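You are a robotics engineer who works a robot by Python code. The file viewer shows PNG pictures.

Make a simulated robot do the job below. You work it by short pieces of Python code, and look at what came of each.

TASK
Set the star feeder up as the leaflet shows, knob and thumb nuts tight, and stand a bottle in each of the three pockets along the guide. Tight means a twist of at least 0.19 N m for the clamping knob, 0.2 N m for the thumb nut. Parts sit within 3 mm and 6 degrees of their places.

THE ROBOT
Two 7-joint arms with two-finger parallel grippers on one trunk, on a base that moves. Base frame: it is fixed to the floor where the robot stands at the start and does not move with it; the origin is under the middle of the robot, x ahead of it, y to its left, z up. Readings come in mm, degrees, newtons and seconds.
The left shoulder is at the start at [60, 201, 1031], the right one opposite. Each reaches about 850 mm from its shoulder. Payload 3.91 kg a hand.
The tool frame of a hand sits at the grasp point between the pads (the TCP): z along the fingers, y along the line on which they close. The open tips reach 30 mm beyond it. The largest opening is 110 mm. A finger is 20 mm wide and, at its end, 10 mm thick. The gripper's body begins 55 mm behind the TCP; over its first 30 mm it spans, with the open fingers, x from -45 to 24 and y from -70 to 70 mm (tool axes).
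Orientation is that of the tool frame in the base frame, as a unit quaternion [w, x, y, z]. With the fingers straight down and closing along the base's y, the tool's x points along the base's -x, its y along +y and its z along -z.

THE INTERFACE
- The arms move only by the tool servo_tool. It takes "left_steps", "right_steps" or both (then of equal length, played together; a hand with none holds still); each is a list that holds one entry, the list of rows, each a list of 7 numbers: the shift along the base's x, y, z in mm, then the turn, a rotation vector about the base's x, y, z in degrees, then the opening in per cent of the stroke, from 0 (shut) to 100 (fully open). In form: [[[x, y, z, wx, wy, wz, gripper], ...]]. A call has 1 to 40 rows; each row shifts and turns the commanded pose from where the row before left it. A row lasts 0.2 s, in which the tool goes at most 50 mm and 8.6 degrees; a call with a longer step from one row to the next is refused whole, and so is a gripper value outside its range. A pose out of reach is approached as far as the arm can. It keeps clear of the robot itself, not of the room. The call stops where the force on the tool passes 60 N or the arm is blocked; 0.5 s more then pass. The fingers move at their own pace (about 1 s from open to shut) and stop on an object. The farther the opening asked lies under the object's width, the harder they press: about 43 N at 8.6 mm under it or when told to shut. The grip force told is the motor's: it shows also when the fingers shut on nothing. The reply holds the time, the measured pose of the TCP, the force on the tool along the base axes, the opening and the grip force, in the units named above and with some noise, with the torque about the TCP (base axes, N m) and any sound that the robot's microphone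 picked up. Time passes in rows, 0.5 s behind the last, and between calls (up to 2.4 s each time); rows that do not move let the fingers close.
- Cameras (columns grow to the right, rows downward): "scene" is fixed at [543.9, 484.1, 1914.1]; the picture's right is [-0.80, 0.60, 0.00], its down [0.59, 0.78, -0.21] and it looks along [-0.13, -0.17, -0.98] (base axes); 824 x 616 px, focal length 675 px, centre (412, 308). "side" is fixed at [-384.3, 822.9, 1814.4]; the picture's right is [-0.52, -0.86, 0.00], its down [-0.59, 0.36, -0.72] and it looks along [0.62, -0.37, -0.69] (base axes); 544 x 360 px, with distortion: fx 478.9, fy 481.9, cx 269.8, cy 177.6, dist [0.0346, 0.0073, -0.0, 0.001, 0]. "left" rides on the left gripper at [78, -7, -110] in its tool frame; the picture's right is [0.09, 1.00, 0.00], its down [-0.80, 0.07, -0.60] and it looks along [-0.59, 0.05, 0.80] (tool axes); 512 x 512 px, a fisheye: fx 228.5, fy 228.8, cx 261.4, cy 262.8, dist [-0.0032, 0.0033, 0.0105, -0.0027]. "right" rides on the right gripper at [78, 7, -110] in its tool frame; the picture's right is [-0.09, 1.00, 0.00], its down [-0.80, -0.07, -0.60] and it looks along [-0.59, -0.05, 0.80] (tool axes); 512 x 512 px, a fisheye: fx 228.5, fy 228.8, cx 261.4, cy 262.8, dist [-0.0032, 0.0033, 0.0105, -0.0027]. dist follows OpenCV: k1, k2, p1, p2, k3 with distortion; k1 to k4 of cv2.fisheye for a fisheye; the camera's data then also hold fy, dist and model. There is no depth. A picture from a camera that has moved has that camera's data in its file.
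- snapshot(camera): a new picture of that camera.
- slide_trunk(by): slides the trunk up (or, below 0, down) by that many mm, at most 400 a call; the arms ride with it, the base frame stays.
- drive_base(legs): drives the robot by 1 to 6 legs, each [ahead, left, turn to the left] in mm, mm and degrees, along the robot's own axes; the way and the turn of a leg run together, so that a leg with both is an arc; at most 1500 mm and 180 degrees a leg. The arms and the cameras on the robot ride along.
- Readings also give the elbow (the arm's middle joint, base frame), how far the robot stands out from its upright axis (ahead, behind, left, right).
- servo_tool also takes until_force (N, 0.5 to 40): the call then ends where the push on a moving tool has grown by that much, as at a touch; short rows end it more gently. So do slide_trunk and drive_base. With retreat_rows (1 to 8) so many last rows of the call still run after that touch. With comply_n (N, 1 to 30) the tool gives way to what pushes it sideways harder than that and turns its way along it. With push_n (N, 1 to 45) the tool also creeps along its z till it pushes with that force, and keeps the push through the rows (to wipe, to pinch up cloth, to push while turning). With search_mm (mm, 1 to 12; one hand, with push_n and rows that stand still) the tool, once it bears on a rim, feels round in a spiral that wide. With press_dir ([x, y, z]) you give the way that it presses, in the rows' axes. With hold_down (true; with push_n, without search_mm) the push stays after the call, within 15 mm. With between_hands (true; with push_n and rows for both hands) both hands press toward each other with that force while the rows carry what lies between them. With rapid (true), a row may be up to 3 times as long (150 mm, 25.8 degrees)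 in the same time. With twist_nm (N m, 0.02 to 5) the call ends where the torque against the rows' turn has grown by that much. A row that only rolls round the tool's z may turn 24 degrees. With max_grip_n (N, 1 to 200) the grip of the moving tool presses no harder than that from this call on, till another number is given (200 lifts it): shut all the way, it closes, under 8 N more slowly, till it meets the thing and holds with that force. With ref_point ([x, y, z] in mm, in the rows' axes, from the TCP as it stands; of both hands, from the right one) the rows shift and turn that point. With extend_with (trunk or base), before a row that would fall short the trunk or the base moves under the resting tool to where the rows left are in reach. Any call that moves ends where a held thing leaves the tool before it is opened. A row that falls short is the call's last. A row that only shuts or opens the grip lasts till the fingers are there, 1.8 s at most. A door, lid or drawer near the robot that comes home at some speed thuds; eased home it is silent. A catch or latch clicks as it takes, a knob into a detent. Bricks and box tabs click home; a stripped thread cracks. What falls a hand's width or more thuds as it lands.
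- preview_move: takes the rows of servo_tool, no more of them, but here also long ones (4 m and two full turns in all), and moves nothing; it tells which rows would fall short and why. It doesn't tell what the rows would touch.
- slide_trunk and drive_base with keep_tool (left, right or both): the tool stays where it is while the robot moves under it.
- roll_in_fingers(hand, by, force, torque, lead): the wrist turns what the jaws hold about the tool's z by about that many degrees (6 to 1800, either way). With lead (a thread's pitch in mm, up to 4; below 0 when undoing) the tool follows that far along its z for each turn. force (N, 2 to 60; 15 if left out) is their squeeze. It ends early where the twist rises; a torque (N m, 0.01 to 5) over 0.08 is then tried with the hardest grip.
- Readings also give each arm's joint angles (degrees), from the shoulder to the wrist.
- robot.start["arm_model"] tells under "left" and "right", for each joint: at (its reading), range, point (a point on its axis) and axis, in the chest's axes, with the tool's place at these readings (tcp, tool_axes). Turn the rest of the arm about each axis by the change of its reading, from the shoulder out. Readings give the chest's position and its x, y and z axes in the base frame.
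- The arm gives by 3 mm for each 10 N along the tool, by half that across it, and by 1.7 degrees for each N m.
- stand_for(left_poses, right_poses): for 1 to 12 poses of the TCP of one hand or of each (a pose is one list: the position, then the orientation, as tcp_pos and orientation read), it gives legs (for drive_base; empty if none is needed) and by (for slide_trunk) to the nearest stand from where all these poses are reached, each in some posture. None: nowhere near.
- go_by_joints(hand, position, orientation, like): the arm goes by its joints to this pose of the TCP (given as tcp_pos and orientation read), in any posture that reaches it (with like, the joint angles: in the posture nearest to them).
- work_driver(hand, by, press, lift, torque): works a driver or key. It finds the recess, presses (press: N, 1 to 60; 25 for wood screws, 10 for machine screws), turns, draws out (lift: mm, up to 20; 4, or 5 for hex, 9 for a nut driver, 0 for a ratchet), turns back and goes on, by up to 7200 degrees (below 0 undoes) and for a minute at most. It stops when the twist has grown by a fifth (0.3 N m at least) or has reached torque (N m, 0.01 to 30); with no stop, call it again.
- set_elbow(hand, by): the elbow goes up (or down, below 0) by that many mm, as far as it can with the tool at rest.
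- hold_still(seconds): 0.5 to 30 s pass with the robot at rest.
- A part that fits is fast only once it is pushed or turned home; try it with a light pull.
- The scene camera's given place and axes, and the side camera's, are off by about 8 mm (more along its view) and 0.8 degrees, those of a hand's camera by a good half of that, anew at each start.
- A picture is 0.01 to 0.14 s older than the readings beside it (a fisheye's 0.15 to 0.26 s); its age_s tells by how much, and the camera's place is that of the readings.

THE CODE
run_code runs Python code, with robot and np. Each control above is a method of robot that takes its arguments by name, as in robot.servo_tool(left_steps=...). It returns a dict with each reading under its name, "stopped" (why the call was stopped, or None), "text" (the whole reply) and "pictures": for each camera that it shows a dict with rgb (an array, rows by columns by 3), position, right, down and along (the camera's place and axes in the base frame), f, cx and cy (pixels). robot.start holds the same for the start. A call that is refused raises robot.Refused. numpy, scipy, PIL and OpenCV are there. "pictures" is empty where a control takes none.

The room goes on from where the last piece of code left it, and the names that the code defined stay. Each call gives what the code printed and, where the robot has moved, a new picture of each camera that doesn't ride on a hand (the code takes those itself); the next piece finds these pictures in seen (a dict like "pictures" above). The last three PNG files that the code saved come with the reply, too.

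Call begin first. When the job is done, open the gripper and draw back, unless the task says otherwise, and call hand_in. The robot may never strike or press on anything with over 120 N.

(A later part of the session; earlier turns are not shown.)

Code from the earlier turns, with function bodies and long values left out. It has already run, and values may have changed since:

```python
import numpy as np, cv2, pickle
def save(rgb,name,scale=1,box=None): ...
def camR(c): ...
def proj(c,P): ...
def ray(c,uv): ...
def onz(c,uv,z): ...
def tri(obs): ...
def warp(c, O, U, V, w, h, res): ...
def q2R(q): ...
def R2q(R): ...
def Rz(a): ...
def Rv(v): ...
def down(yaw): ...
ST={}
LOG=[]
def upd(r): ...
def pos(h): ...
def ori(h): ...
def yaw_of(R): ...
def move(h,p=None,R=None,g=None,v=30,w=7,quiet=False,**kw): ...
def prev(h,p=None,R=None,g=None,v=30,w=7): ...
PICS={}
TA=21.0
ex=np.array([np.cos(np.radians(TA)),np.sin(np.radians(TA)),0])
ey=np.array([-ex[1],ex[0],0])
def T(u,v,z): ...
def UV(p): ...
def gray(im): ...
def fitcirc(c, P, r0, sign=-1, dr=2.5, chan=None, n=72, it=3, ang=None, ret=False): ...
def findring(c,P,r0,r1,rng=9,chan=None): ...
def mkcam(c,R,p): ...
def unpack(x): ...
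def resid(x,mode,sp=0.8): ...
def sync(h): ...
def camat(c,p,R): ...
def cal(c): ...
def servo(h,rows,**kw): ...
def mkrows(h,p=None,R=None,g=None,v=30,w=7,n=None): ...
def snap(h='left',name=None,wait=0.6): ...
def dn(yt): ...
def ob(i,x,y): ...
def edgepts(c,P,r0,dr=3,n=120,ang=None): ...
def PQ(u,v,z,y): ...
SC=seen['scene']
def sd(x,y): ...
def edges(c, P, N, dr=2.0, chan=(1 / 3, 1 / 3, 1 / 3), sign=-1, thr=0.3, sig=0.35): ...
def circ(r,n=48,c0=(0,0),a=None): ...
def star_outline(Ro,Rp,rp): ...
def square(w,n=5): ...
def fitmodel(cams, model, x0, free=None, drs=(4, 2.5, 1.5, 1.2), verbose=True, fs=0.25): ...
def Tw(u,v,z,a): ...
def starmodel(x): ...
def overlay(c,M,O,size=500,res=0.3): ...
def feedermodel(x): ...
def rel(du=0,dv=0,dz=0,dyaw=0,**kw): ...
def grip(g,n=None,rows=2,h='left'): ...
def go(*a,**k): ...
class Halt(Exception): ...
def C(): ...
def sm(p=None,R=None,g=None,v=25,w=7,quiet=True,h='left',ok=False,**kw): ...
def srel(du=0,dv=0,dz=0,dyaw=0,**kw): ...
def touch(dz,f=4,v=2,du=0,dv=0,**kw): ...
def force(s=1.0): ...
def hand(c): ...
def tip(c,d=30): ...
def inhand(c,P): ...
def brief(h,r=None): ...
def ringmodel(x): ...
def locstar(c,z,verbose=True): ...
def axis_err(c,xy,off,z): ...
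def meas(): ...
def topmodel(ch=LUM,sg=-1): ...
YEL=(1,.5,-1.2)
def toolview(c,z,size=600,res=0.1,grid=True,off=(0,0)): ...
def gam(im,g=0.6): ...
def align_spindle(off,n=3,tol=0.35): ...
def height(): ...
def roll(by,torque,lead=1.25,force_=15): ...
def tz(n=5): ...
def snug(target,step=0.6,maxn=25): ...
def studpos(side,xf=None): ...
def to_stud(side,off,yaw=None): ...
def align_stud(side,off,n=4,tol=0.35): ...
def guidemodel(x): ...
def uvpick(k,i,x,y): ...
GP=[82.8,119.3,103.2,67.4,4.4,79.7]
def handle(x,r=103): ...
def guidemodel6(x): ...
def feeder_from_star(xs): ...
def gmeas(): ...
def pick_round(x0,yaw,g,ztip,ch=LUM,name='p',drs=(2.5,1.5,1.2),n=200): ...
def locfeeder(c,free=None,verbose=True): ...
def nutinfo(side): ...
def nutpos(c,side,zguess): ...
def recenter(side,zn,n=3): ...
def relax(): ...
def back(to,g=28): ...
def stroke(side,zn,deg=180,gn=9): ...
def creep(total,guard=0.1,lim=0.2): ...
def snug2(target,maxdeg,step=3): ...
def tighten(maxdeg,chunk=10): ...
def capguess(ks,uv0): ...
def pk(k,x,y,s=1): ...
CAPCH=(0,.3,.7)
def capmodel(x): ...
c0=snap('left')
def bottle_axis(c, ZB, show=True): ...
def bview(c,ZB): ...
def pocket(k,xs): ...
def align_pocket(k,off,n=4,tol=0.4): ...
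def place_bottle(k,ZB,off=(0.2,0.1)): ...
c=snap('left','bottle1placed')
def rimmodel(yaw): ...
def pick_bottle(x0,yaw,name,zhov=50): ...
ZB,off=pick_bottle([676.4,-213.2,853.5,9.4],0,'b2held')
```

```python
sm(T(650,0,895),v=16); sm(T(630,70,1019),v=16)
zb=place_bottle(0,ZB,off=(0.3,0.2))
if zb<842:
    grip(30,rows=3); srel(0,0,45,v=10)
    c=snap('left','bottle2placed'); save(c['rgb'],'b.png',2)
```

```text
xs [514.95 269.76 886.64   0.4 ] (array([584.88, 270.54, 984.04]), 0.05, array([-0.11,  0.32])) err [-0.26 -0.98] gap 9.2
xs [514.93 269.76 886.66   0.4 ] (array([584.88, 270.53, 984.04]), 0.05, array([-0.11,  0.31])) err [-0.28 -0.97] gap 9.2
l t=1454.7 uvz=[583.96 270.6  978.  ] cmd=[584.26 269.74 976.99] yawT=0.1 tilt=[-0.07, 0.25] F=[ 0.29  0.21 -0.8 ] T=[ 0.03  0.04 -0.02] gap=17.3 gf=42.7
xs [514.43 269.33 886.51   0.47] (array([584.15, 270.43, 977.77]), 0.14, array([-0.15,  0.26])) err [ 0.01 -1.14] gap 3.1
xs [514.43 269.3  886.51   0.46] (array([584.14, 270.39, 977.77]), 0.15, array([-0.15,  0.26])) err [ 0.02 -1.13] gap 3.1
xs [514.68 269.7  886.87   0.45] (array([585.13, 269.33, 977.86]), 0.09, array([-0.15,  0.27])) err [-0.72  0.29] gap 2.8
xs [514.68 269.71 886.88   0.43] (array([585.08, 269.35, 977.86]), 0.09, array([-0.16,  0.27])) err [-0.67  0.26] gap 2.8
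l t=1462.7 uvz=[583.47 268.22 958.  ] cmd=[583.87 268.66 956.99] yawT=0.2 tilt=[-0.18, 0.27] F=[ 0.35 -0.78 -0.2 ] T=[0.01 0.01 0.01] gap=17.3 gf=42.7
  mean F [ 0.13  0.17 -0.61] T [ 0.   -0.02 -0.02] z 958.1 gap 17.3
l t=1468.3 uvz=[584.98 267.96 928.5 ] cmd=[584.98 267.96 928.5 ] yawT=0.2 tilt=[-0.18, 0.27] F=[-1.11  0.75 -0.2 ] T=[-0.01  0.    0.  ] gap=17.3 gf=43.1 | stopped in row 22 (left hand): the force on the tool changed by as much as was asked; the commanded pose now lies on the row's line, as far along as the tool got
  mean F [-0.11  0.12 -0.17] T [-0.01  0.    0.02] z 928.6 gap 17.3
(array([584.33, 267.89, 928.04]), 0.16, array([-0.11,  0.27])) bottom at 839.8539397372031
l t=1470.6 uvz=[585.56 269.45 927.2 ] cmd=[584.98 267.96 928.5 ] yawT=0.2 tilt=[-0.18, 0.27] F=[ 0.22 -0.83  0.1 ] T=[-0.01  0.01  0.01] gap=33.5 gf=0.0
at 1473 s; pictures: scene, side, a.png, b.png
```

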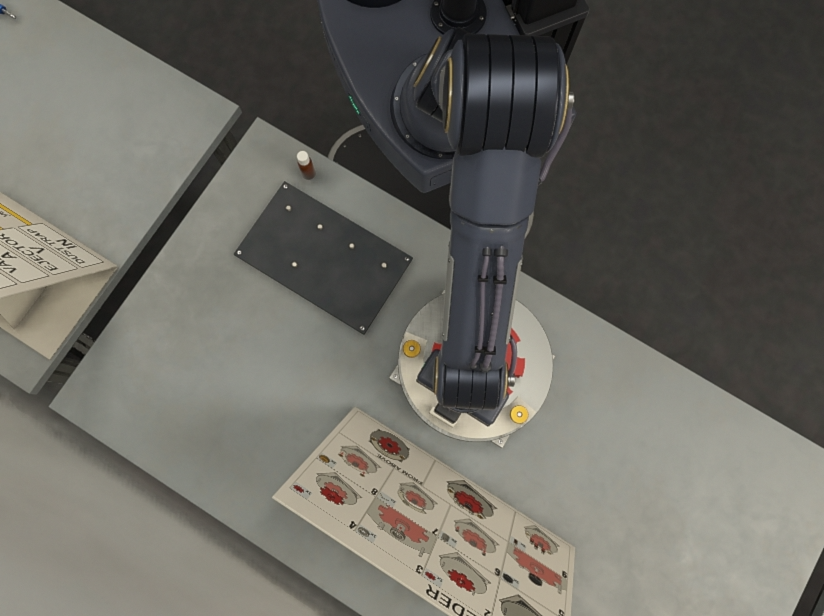

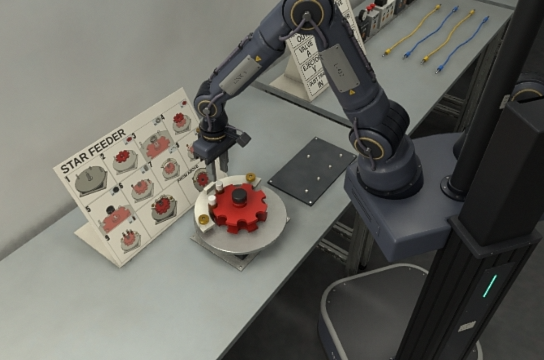

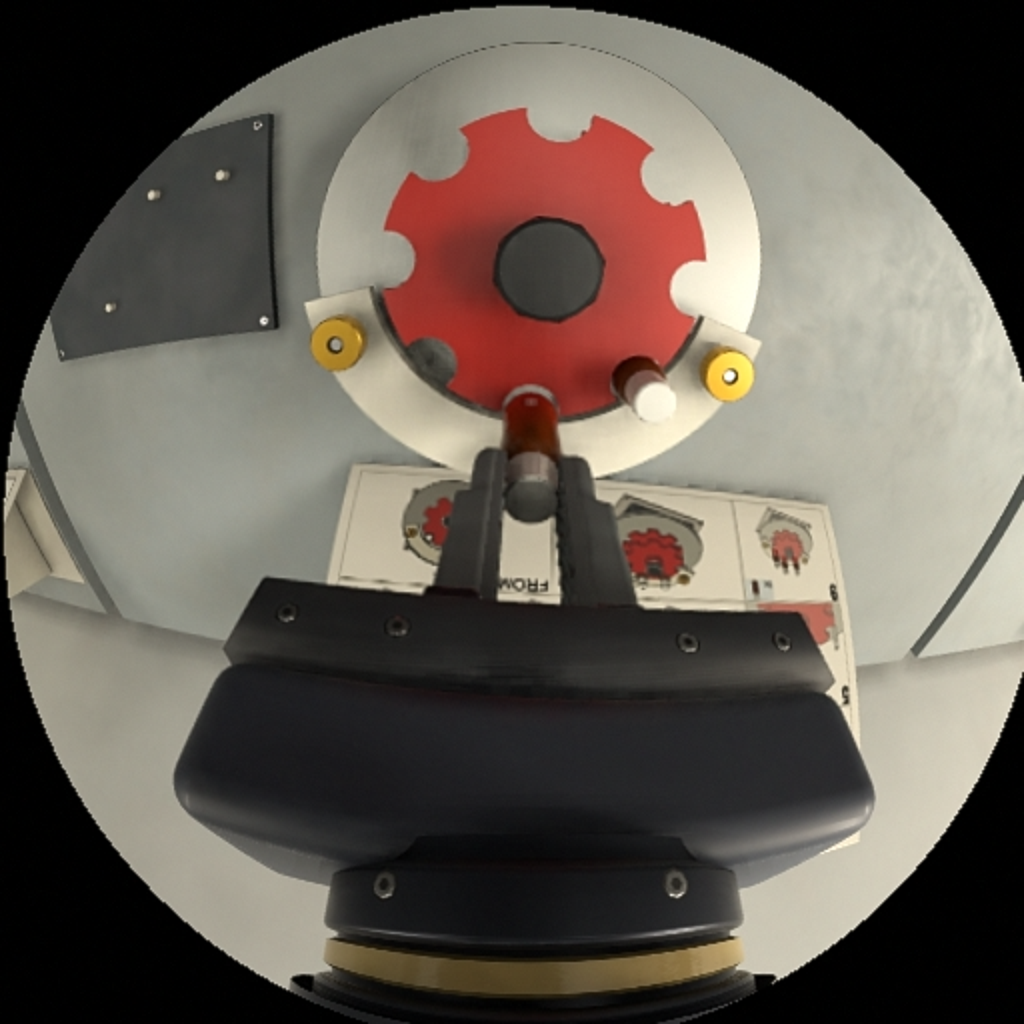

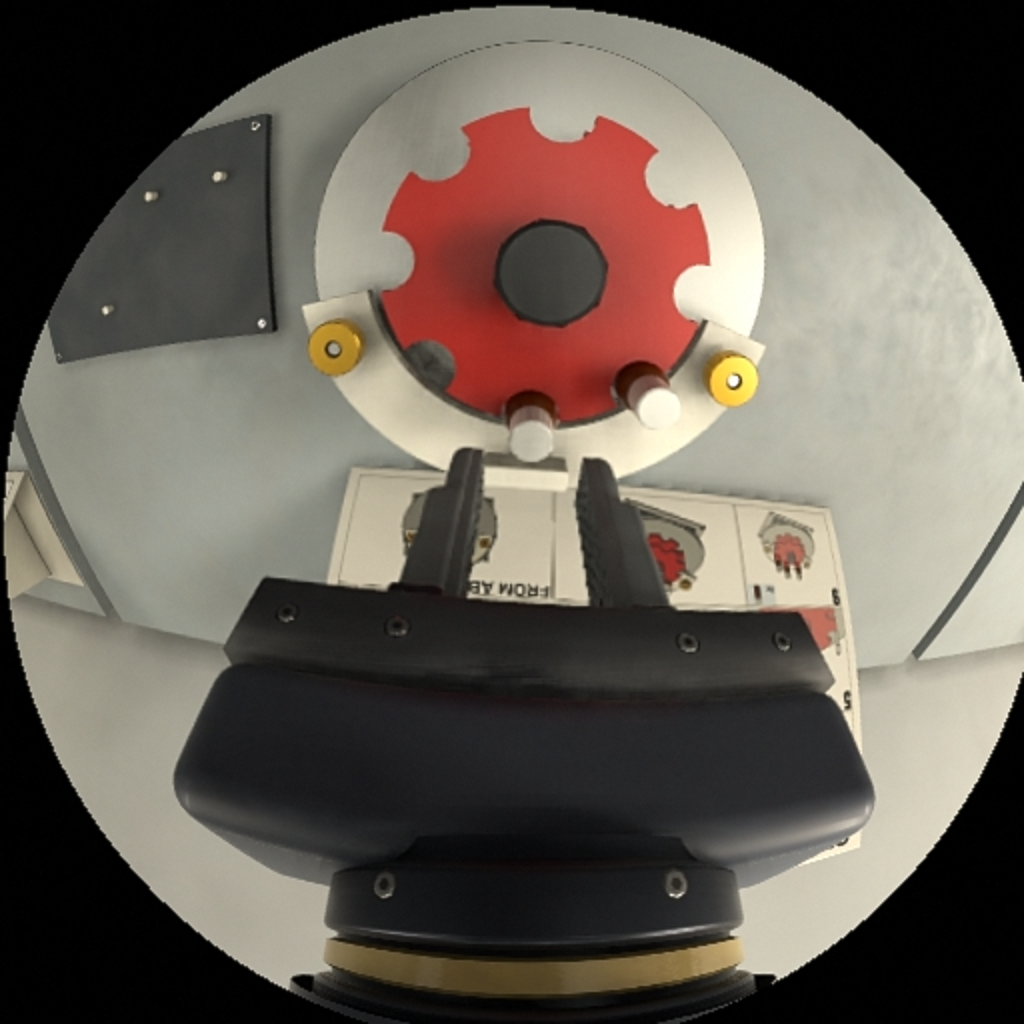

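```python
sm(T(600,80,1030),dn(0))
r=upd(robot.drive_base(legs=[[-110,0,0]])); print(r['stopped'],ST['robot x, y, heading']); sync('left'); sync('right'); brief('left')
prev('left',T(374.5,-158.3,940),dn(-20))
sm(T(420,-100,980),dn(-20),g=36); sm(T(374.5,-158.3,940),v=15)
ZB,off=pick_bottle([374.5,-158.3,853.5,9.4],-20,'b1held')
```

```text
None [4.0, 1.4, -14.1]
l t=1477.2 uvz=[ 510.2   139.85 1029.5 ] cmd=[ 510.2   139.85 1029.5 ] yawT=-0.4 tilt=[0.23, -0.04] F=[ 0.72  0.47 -0.7 ] T=[ 0.    0.06 -0.01] gap=33.5 gf=0.0
every row is in reach
fit [ 374.12 -159.09  853.5     9.4 ] n 21 med 0.07
(array([ 375.18, -156.12,  903.86]), -20.18, array([0.14, 0.16])) [-1.14 -3.06] [-24.4, 46.1, -8.4, 114.2, -27.8, 29.2, 58.2]
l t=1488.2 uvz=[ 374.98 -158.29  883.3 ] cmd=[ 373.76 -160.29  883.78] yawT=-20.2 tilt=[0.19, 0.17] F=[-0.29 -0.21  0.6 ] T=[ 0.   -0.02  0.04] gap=39.5 gf=0.1
fit [ 373.28 -159.21  853.5     9.4 ] n 21 med 0.07
(array([ 373.48, -158.43,  883.84]), -20.2, array([0.19, 0.2 ])) [-0.31 -0.89] [-24.5, 49.5, -9.4, 113.7, -28.3, 26.3, 59.0]
l t=1490.8 uvz=[ 372.22 -159.06  868.  ] cmd=[ 373.56 -160.86  867.93] yawT=-20.1 tilt=[0.19, 0.17] F=[-0.32  0.55  0.4 ] T=[ 0.01  0.02 -0.06] gap=39.5 gf=0.0
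fit [ 372.9  -159.65  853.5     9.4 ] n 21 med 0.06
(array([ 372.21, -158.7 ,  868.24]), -20.2, array([0.18, 0.14])) [ 0.6  -1.03] [-24.6, 52.1, -10.3, 113.4, -28.7, 23.8, 59.6]
fit [ 372.07 -160.02  853.5     9.4 ] n 21 med 0.04
(array([ 372.63, -159.63,  867.68]), -20.15, array([0.16, 0.15])) [-0.65 -0.47] [-24.4, 52.3, -10.2, 113.1, -28.7, 23.9, 59.4]
l t=1494.9 uvz=[ 371.45 -159.4   866.6 ] cmd=[ 373.53 -161.84  867.93] yawT=-20.1 tilt=[0.23, 0.28] F=[ 0.39  0.17 -0.4 ] T=[0.05 0.01 0.04] gap=17.1 gf=42.9
  mean F [-0.43  0.2  -0.51] T [-0.    0.02  0.  ] z 882.1 gap 17.1
fit [ 371.05 -159.55  869.42    9.4 ] n 18 med 0.07
ZB 86.60465851792264 in hand [ 0.55  0.21 13.1 ]
at 1498 s; pictures: scene, side, a.png
```

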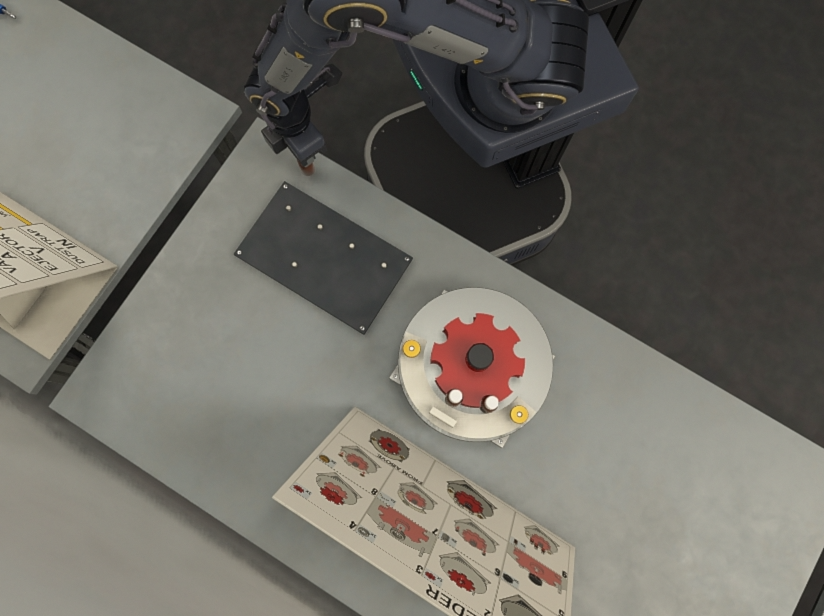

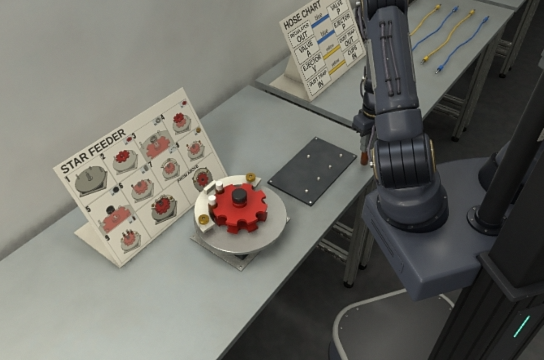

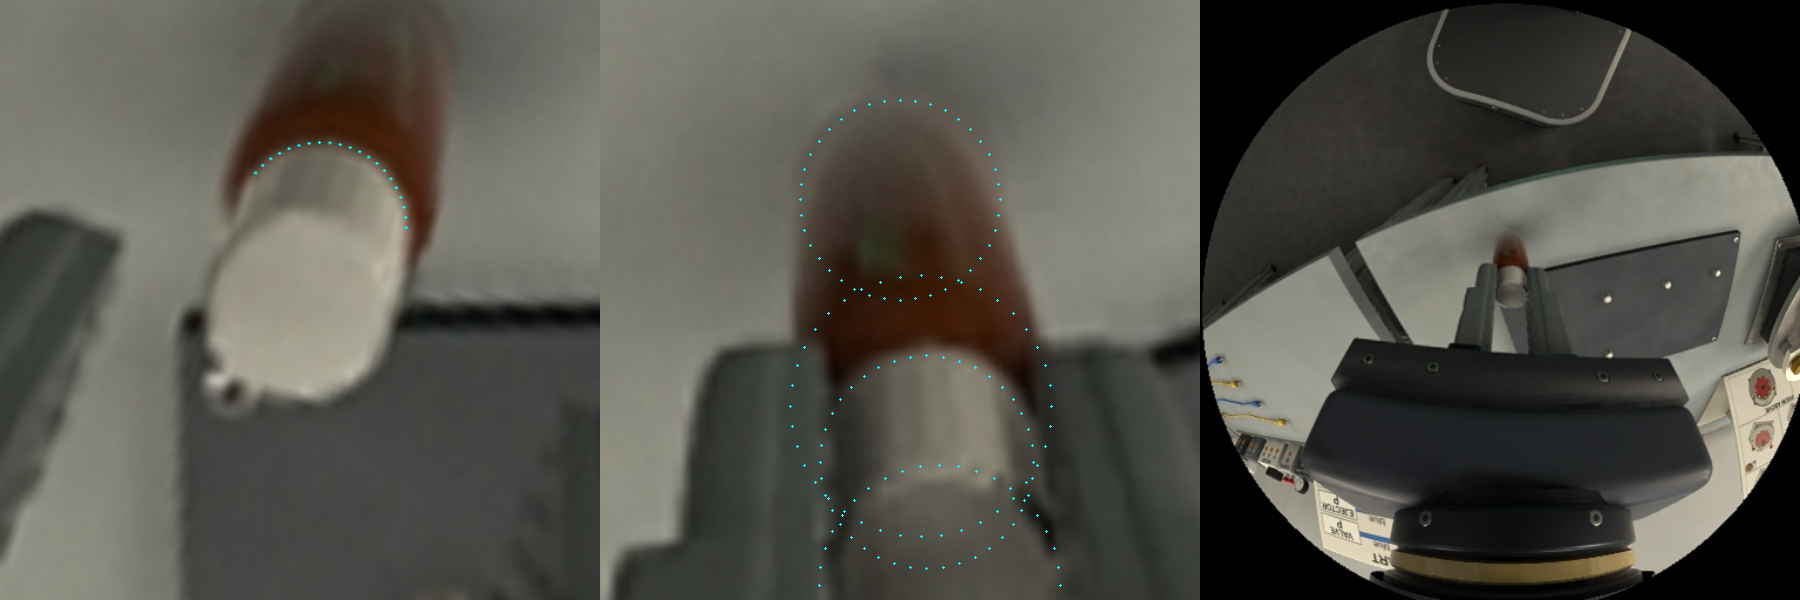

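```python
ZB=87.2
sm(T(430,-110,905),v=14); sm(T(560,40,915),v=16); sm(T(590,80,1018),dn(-35),v=16)
zb=place_bottle(-1,ZB,off=(0.3,0.1))
if zb<842:
    grip(30,rows=3); srel(0,0,45,v=10)
    c=snap('left','bottle3placed'); save(c['rgb'],'b.png',2)
```

```text
xs [514.96 269.29 886.85  -0.21] (array([562.77, 222.85, 983.27]), -45.03, array([0.03, 0.  ])) err [ 1.04 -2.95] gap 9.2
xs [515.41 268.87 887.    -0.12] (array([564.49, 220.71, 982.18]), -44.96, array([ 0.04, -0.03])) err [-0.16 -1.11] gap 8.0
l t=1514.6 uvz=[564.13 221.44 978.3 ] cmd=[565.3  218.85 977.22] yawT=-45.0 tilt=[-0.06, -0.1] F=[-1.27 -0.8   0.1 ] T=[-0.01 -0.03  0.04] gap=17.1 gf=42.6
xs [515.25 269.62 886.95  -0.19] (array([563.91, 221.3 , 978.09]), -45.03, array([ 0.04, -0.05])) err [ 0.19 -0.98] gap 3.9
xs [514.89 268.79 886.66  -0.11] (array([563.41, 219.64, 977.04]), -45.0, array([ 0.08, -0.  ])) err [ 0.34 -0.16] gap 3.2
l t=1520.6 uvz=[565.61 220.02 956.9 ] cmd=[565.41 218.31 957.22] yawT=-45.0 tilt=[0.0, 0.0] F=[-0.19  0.07 -1.3 ] T=[-0.01  0.01  0.01] gap=17.1 gf=43.0
  mean F [ 0.08  0.38 -0.16] T [ 0.01  0.05 -0.01] z 956.9 gap 17.1
l t=1526.3 uvz=[564.59 221.8  927.9 ] cmd=[564.59 221.8  927.9 ] yawT=-45.0 tilt=[0.0, 0.0] F=[ 1.27 -0.6  -0.4 ] T=[ 0.02 -0.01  0.02] gap=17.1 gf=43.2 | stopped in row 23 (left hand): the force on the tool changed by as much as was asked; the commanded pose now lies on the row's line, as far along as the tool got
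  mean F [ 0.05  0.11 -0.34] T [ 0.04  0.04 -0.03] z 928.0 gap 17.1
(array([564.52, 221.64, 927.12]), -44.93, array([ 0.03, -0.01])) bottom at 839.9196591385328
l t=1528.4 uvz=[564.47 220.67 926.2 ] cmd=[564.59 221.8  927.9 ] yawT=-45.0 tilt=[-0.16, -0.03] F=[-0.31 -0.52 -0.3 ] T=[ 0.01 -0.03  0.  ] gap=33.1 gf=0.1
at 1531 s; pictures: scene, side, a.png, b.png
```

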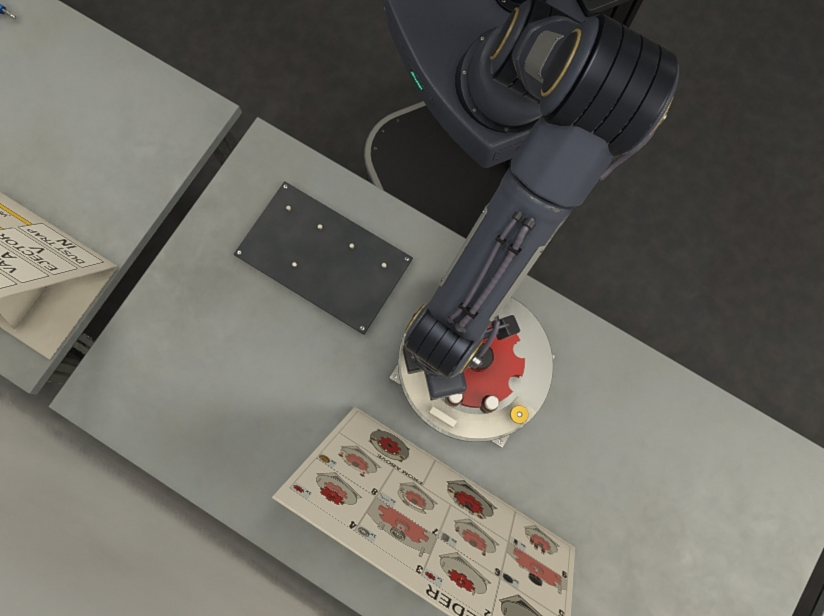

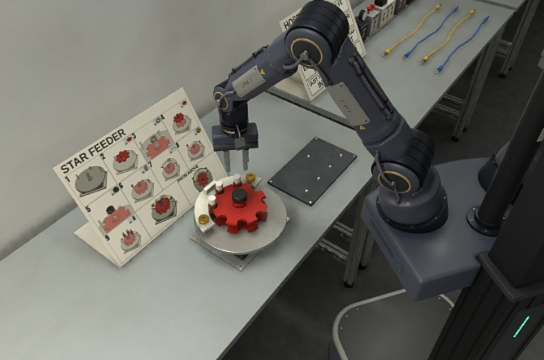

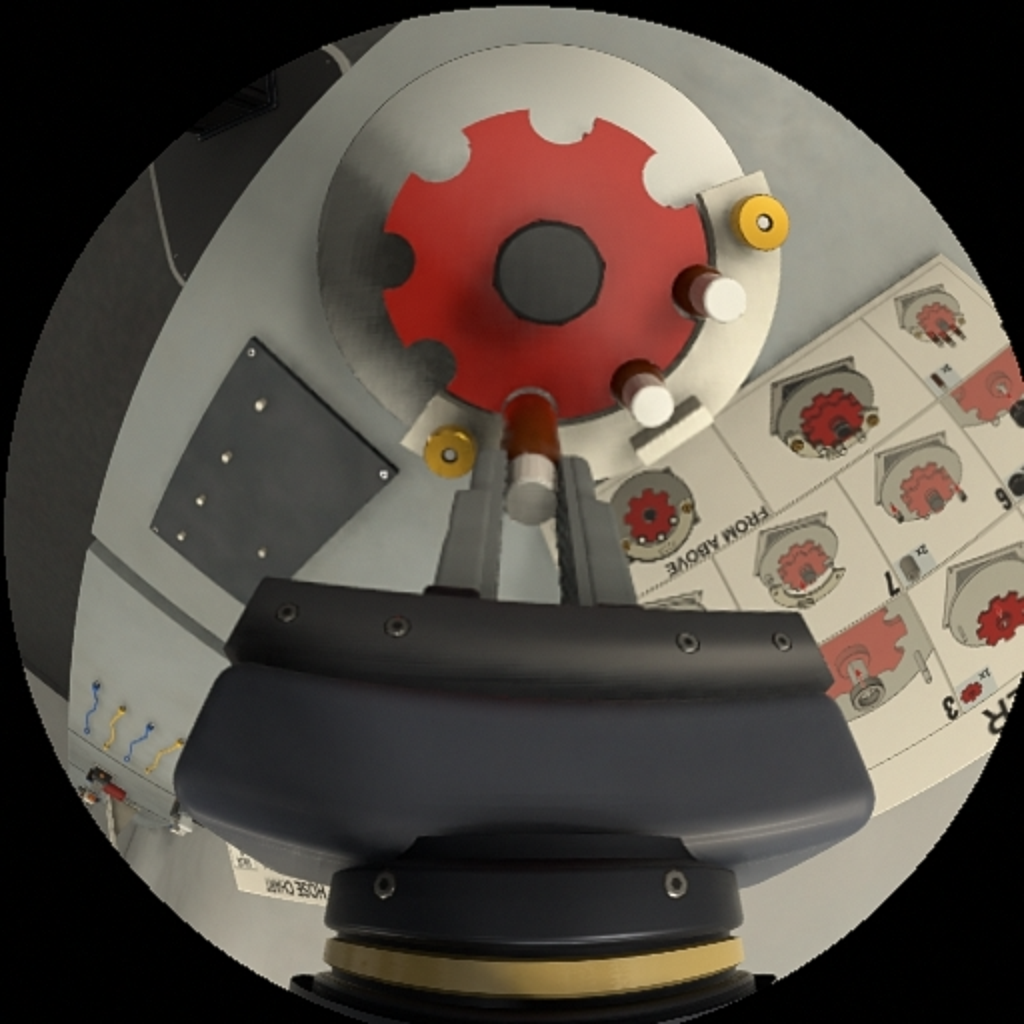

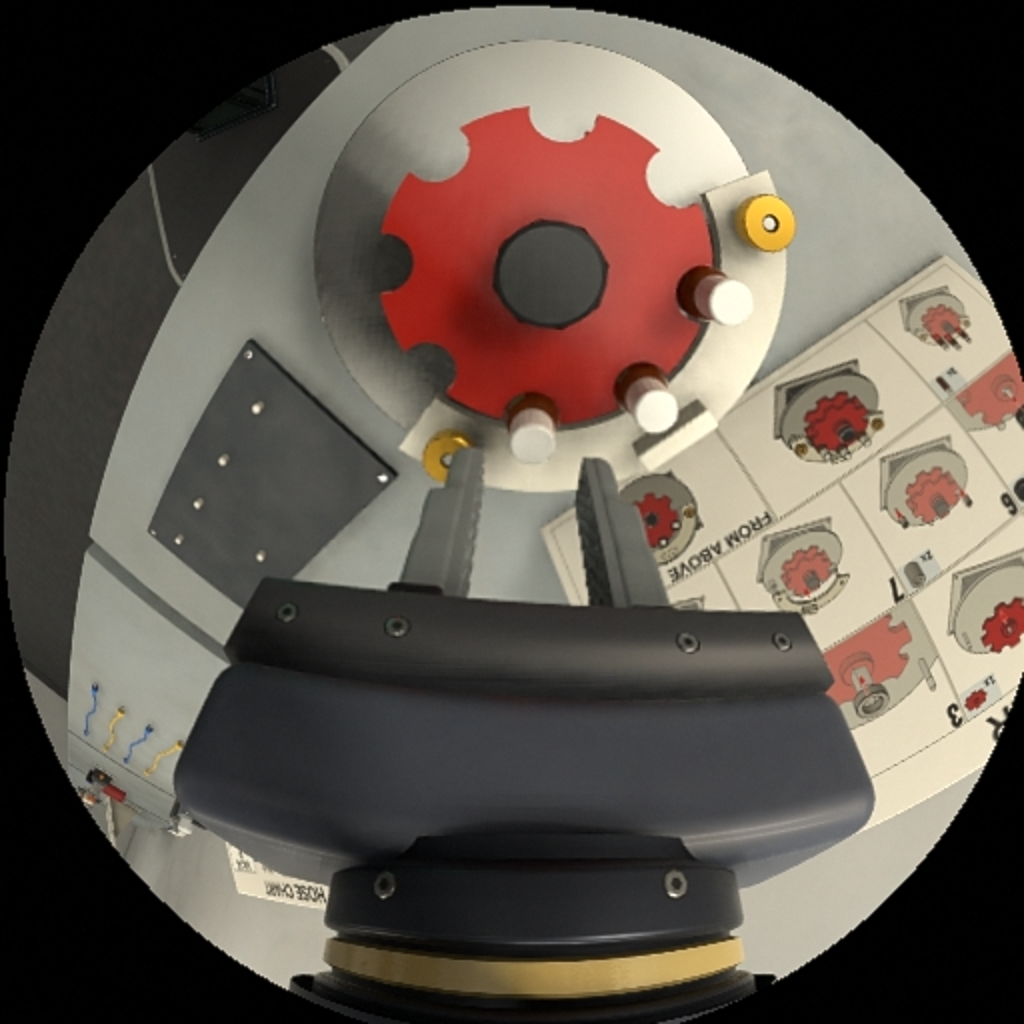

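```python
sm(T(600,270,1010),dn(0),g=100); cA=snap('left','fin0')
sm(T(510,270,1010),dn(-90),w=8); cB=snap('left','fin1')
sm(T(400,270,975),dn(0),w=8); cC=snap('left','fin2')
def report(c):
    xs=locstar(c,886,verbose=False); out={'star':xs[:4]}
    for s_ in 'RL':
        P=studpos(s_,feeder_from_star(xs)); x=fitmodel([c],topmodel(YEL),[P[0],P[1],xs[2]-2,13.1],free=[0,1,3],drs=(3,2,1.5),verbose=False); out[s_]=x
    d=out['L'][:2]-out['R'][:2]; out['nutline']=round(np.degrees(np.arctan2(d[1],d[0]))-90,2)
    out['guide']=fitmodel([c],guidemodel,[xs[0]-.5,xs[1],xs[2]-16.5,0.4]+GP,free=[0,1,3],verbose=False)[:4]
    print(out); return xs
for k in('bottle2placed','bottle3placed','fin0','fin1'): xs=report(PICS[k])
for k in(-1,0,1):
    P=pocket(k,xs); x=fitmodel([cA,cB,PICS['bottle3placed']],capmodel,[P[0],P[1],913.5,9.3],free=[0,1,2],drs=(3,2,1.5),verbose=False); print(k,x[:3],x[:2]-P[:2])
save(warp(cA,T(530,270,886),-ey,-ex,900,900,0.33),'a.png'); save(cC['rgb'],'b.png',2.5,(100,120,420,310)); 
```

```text
{'star': array([515.03, 270.08, 886.04,  -0.05]), 'R': array([555.62, 175.39, 884.04,  12.72]), 'L': array([552.97, 366.39, 884.04,  12.96]), 'nutline': np.float64(0.8), 'guide': array([514.03, 269.75, 869.54,   0.87])}
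{'star': array([515.56, 269.71, 886.84,   0.18]), 'R': array([556.67, 175.64, 884.84,  13.54]), 'L': array([553.74, 365.9 , 884.84,  12.76]), 'nutline': np.float64(0.88), 'guide': array([514.7 , 269.7 , 870.34,   0.8 ])}
{'star': array([515.61, 268.95, 886.89,   0.23]), 'R': array([556.09, 174.27, 884.89,  12.72]), 'L': array([553.55, 364.93, 884.89,  12.95]), 'nutline': np.float64(0.76), 'guide': array([514.46, 268.38, 870.39,   0.52])}
{'star': array([515.48, 270.45, 886.96,   0.22]), 'R': array([555.93, 175.08, 884.96,  13.04]), 'L': array([553.37, 365.53, 884.96,  12.8 ]), 'nutline': np.float64(0.77), 'guide': array([514.28, 269.68, 870.46,  -1.89])}
-1 [564.77 220.69 912.91] [ 0.17 -1.02]
0 [585.06 269.87 912.94] [ 0.38 -0.84]
1 [563.98 319.86 913.42] [-0.25  0.29]
at 1542 s; pictures: scene, side, a.png, b.png
```

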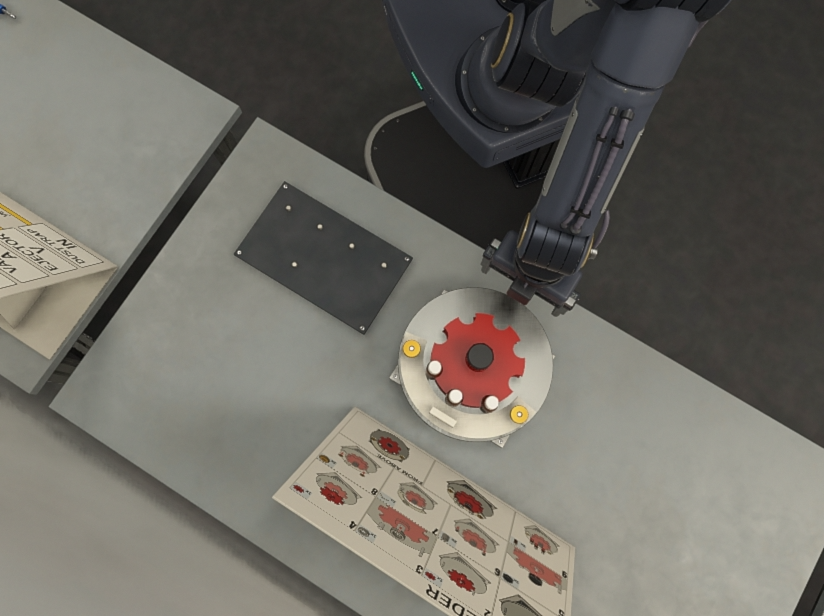

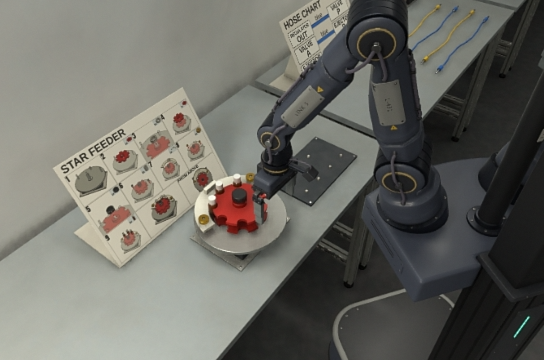

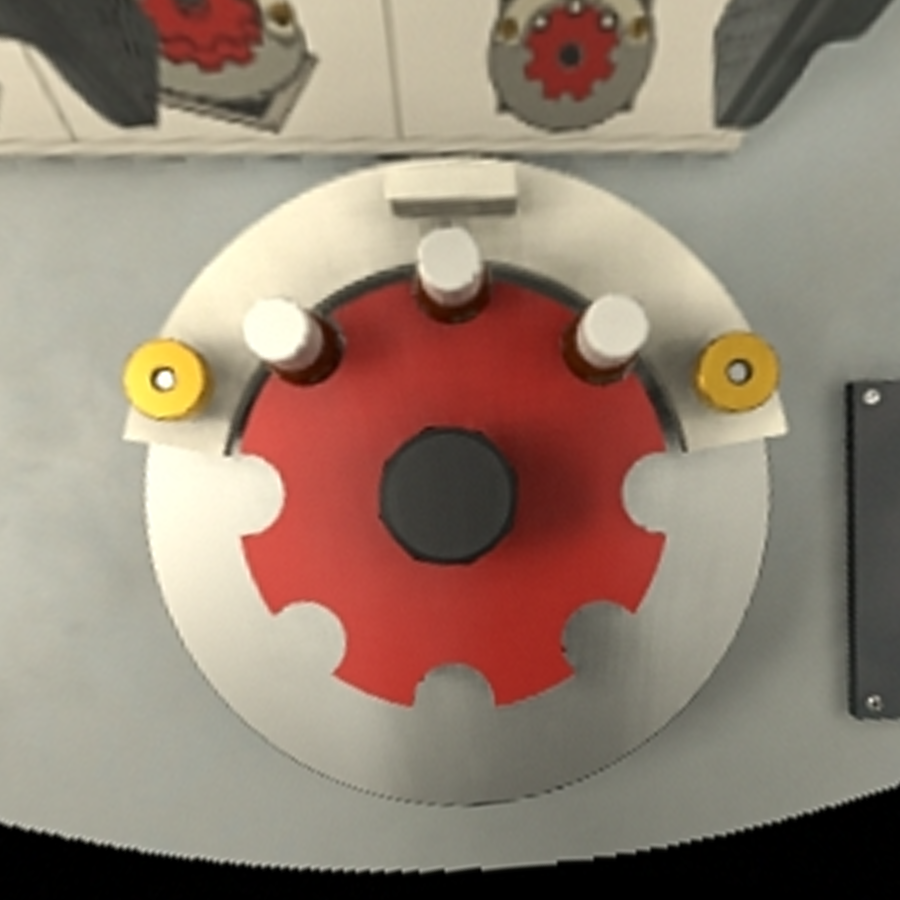

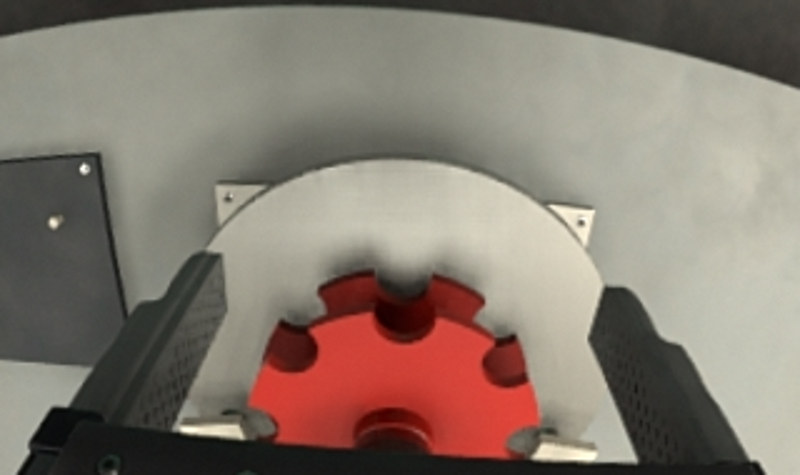

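```python
sm(T(514.5,269.8,985),dn(11.3),g=48); sm(T(514.5,269.8,962),v=8)
for it in range(2):
    c=snap('left'); xs=locstar(c,886,verbose=False); d=feeder_from_star(xs)[:2]+[0.3,-0.1]-tip(c)[:2]; print(d,hand(c)); srel(.7*d[0],.7*d[1],0)
    if it==0:
        r=touch(931.5+xs[2]-886.1-hand(c)[0][2],f=3,v=2.5); assert not r['stopped']
grip(0,200,rows=4)
t=snug(0.27,step=0.5,maxn=12)
grip(48,rows=3); srel(0,0,50,v=12)
P=studpos('L'); sm(T(P[0],P[1],980),dn(68),g=29); sm(T(P[0],P[1],950),v=8)
c=snap('left'); xs=locstar(c,886,verbose=False); d=studpos('L',feeder_from_star(xs))[:2]-tip(c)[:2]; print(d); srel(.8*d[0],.8*d[1],0)
r=touch(-28,f=2.5,v=2.5); assert not r['stopped']
c=snap('left'); xs=locstar(c,886,verbose=False); d=studpos('L',feeder_from_star(xs))[:2]-tip(c)[:2]; print(d); srel(.7*d[0],.7*d[1],0); save(c['rgb'],'a.png',2)
```

```text
[-0.56  1.45] (array([513.09, 268.82, 961.76]), 11.12, array([-0.01,  0.11]))
l t=1549.2 uvz=[513.56 270.53 931.  ] cmd=[514.11 270.81 932.31] yawT=11.0 tilt=[0.01, 0.11] F=[ 0.19 -0.07 -0.3 ] T=[ 0.    0.   -0.01] gap=53.2 gf=0.1
[-0.07  0.09] (array([513.11, 269.67, 931.2 ]), 11.07, array([-0.02,  0.09]))
l t=1551.5 uvz=[512.91 270.24 930.5 ] cmd=[514.06 270.88 932.31] yawT=11.0 tilt=[-0.1, 0.12] F=[-2.05 -1.14  0.7 ] T=[-0.01  0.    0.  ] gap=38.7 gf=43.2
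start -0.013 11.04812215759366
0 0.007 11.16 [-2.38  0.49  0.  ] 38.7 False
1 0.227 11.05 [-2.25  0.54 -0.3 ] 38.7 False
2 0.27 10.47 [-1.33  0.72  0.9 ] 38.7 False
l t=1559.4 uvz=[513.44 268.54 931.8 ] cmd=[514.06 270.88 932.31] yawT=9.9 tilt=[0.24, 0.09] F=[-0.33 -0.3  -0.1 ] T=[ 0.01 -0.    0.  ] gap=52.7 gf=0.1
[0.74 1.35]
l t=1570.0 uvz=[551.49 364.04 921.8 ] cmd=[553.76 366.77 922.  ] yawT=67.9 tilt=[-0.15, 0.06] F=[-0.48 -0.14 -0.6 ] T=[ 0.02 -0.02  0.01] gap=31.7 gf=0.1
[0.07 0.95]
at 1571 s; pictures: scene, side, a.png
```

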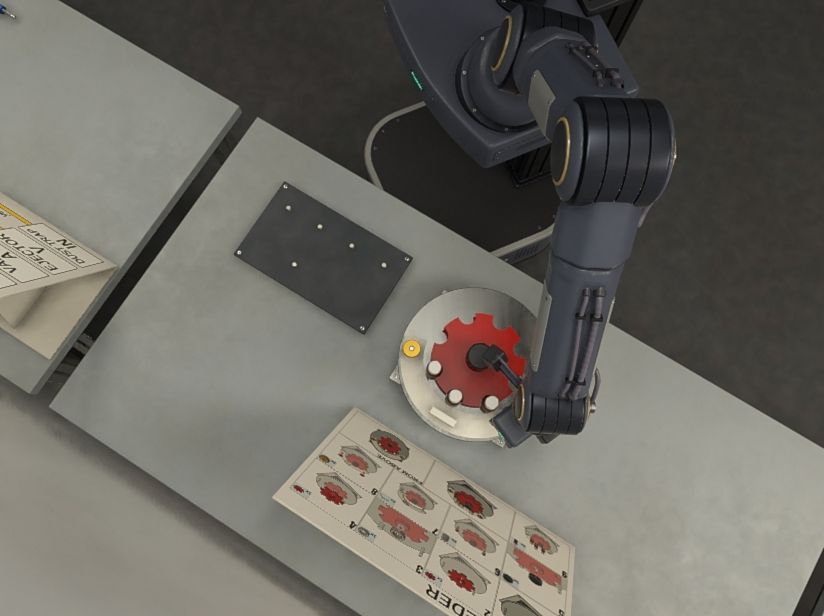

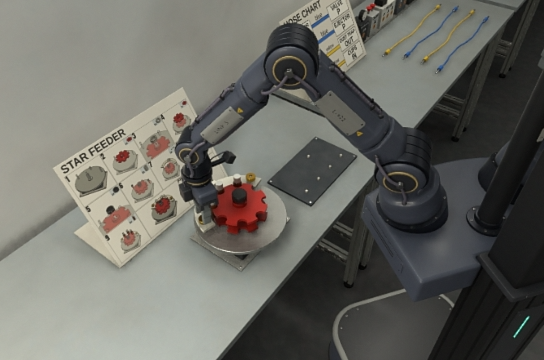

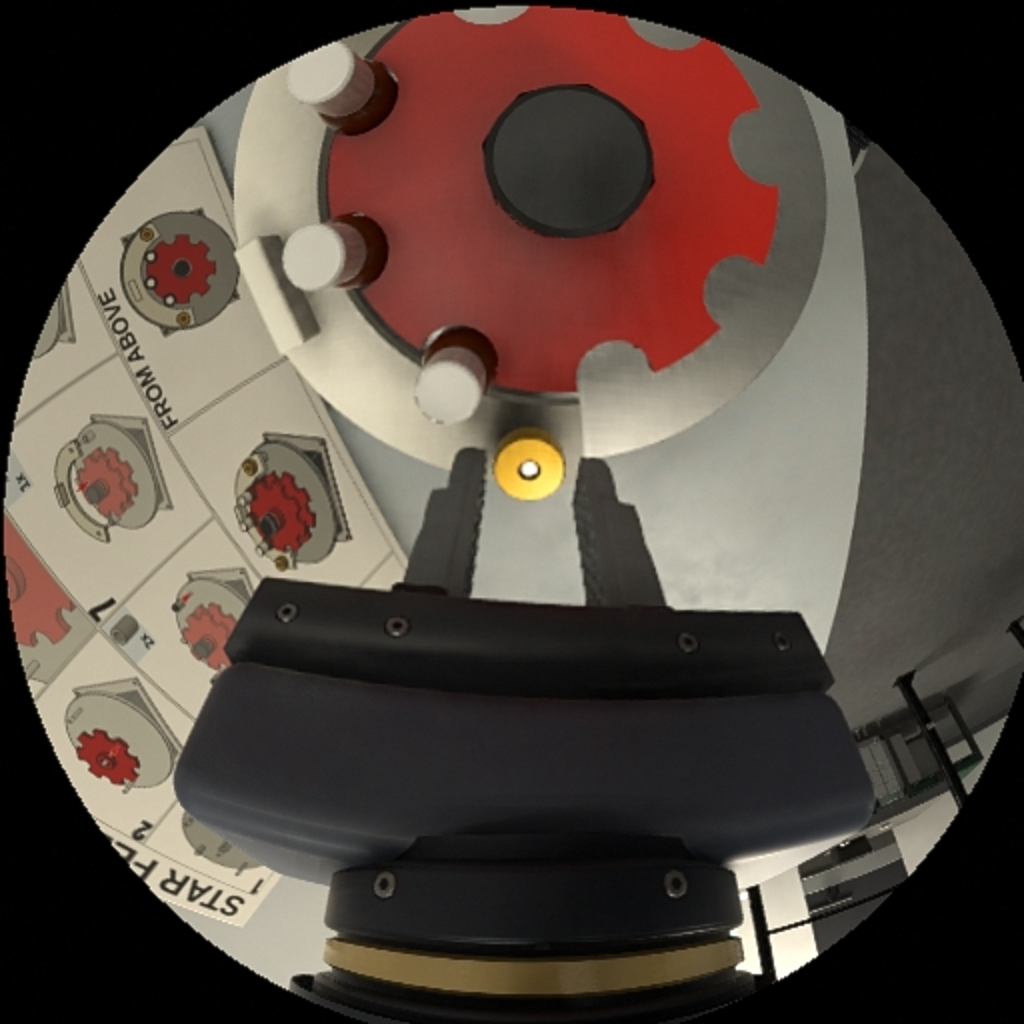

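```python
r=touch(-18,f=2.5,v=2); assert not r['stopped']
grip(0,200,rows=4)
for k in range(7):
    r=servo('left',[[0,0,0,0,0,-0.5,0]]*(2 if k<5 else 6)); print(round(yaw_of(ori('left'))-TA,1),r['left_ft_torque'][2],UV(np.array(ST['left_contact_force'])),'heard' in r['text'])
grip(29,rows=3); srel(0,0,60,v=8)
sm(T(590,270,1020),dn(0),g=100); cA=snap('left','fin3'); xs=report(cA)
for k in(-1,0,1):
    P=pocket(k,xs); x=fitmodel([cA],capmodel,[P[0],P[1],xs[2]+26.8,9.3],free=[0,1],drs=(3,2,1.5),verbose=False); print(k,x[:2]-P[:2])
save(warp(cA,T(530,270,886),-ey,-ex,900,900,0.33),'a.png')
sm(T(380,120,1130),dn(-20),quiet=False)
s0=robot.start['pictures']['scene']['rgb']; s1=robot.snapshot(camera='scene')['pictures']['scene']['rgb']
print([l for t in LOG for l in t.split('\n') if 'heard' in l])
for a,b in [((271,498),(273,497)),((352,408),(354,408))]: print('leaflet shift',UV(onz(SC,b,900)-onz(SC,a,900)))
save(np.hstack([s0,s1]),'b.png')
```

```text
l t=1573.3 uvz=[552.32 366.19 903.7 ] cmd=[553.81 367.44 904.  ] yawT=67.9 tilt=[-0.15, 0.06] F=[-0.63  0.03  0.2 ] T=[-0.02 -0.02  0.01] gap=31.7 gf=0.1
l t=1574.7 uvz=[553.5  366.49 903.1 ] cmd=[553.81 367.44 904.  ] yawT=67.9 tilt=[-0.15, 0.06] F=[ 0.83  0.22 -0.4 ] T=[ 0.05 -0.01 -0.03] gap=25.7 gf=43.2
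67.9 0.21 [0.61 0.19 1.8 ] False
66.7 0.36 [ 1.61 -0.83  1.7 ] False
65.9 0.33 [ 2.04 -1.1   2.6 ] False
64.5 0.39 [ 1.97 -0.44  2.3 ] False
63.8 0.35 [ 2.1  -0.38  2.4 ] False
60.6 0.26 [ 3.06 -0.96  1.9 ] False
57.4 0.24 [4.44 0.97 2.3 ] False
l t=1582.2 uvz=[553.41 365.98 903.3 ] cmd=[553.81 367.44 904.  ] yawT=57.4 tilt=[0.26, 0.33] F=[-0.47  0.18  0.  ] T=[0.02 0.02 0.  ] gap=31.7 gf=0.0
{'star': array([516.07, 268.47, 887.18,   0.23]), 'R': array([556.57, 173.9 , 885.18,  12.64]), 'L': array([553.97, 364.42, 885.18,  12.8 ]), 'nutline': np.float64(0.78), 'guide': array([515.03, 268.06, 870.68,   0.59])}
-1 [-0.3  0.6]
0 [-0.62  0.35]
1 [-1.2   1.36]
l t=1591.9 uvz=[ 378.63  118.27 1130.6 ] cmd=[ 380.  120. 1130.] yawT=-19.9 tilt=[-0.11, 0.04] F=[0.07 0.19 0.2 ] T=[-0.01  0.01  0.01] gap=110.2 gf=0.0
['heard: thud']
leaflet shift [-2.69  1.67  0.  ]
leaflet shift [-1.57  2.53  0.  ]
at 1592 s; pictures: scene, side, a.png, b.png
```

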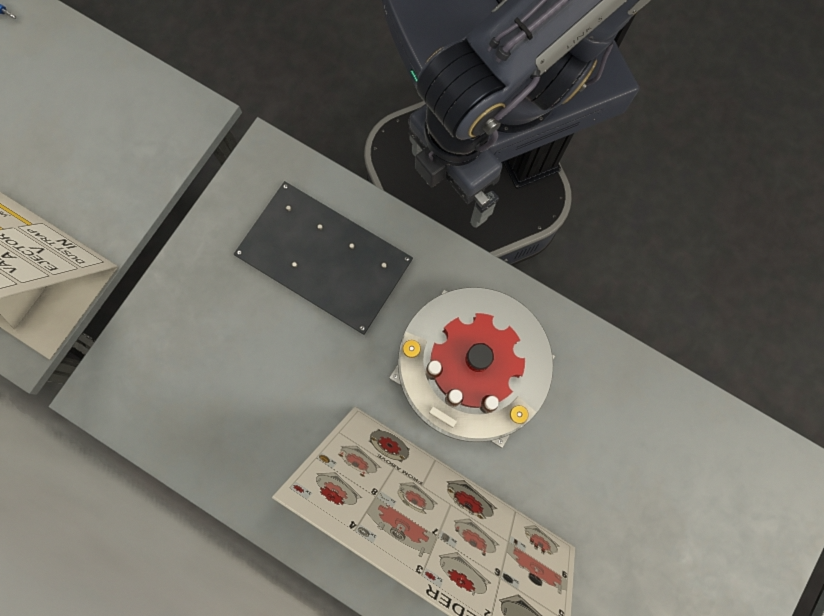

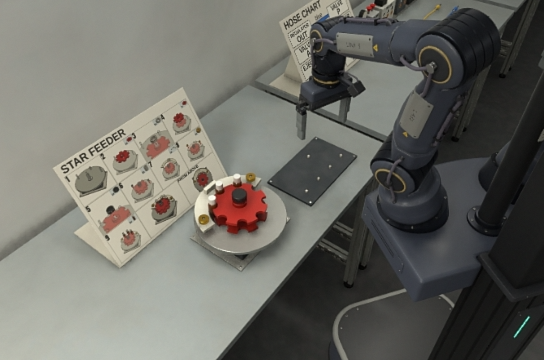

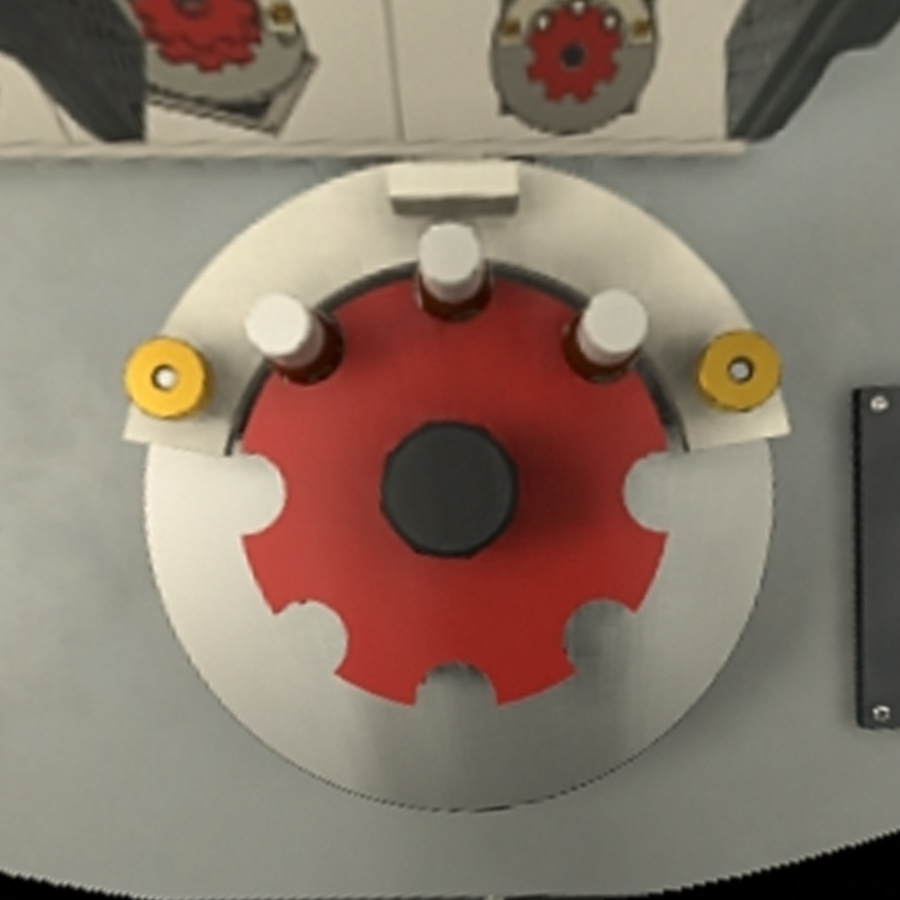

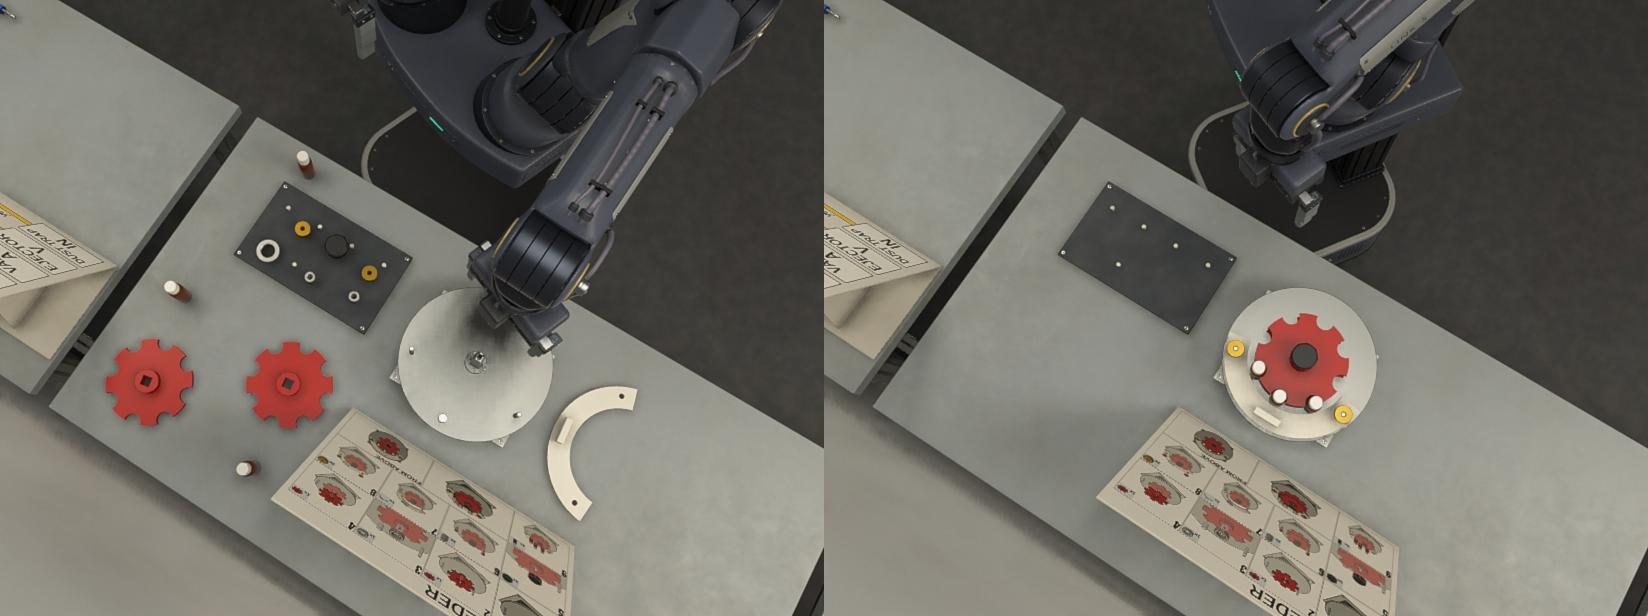

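Request:
hand_in()

```text
Handed in.
```

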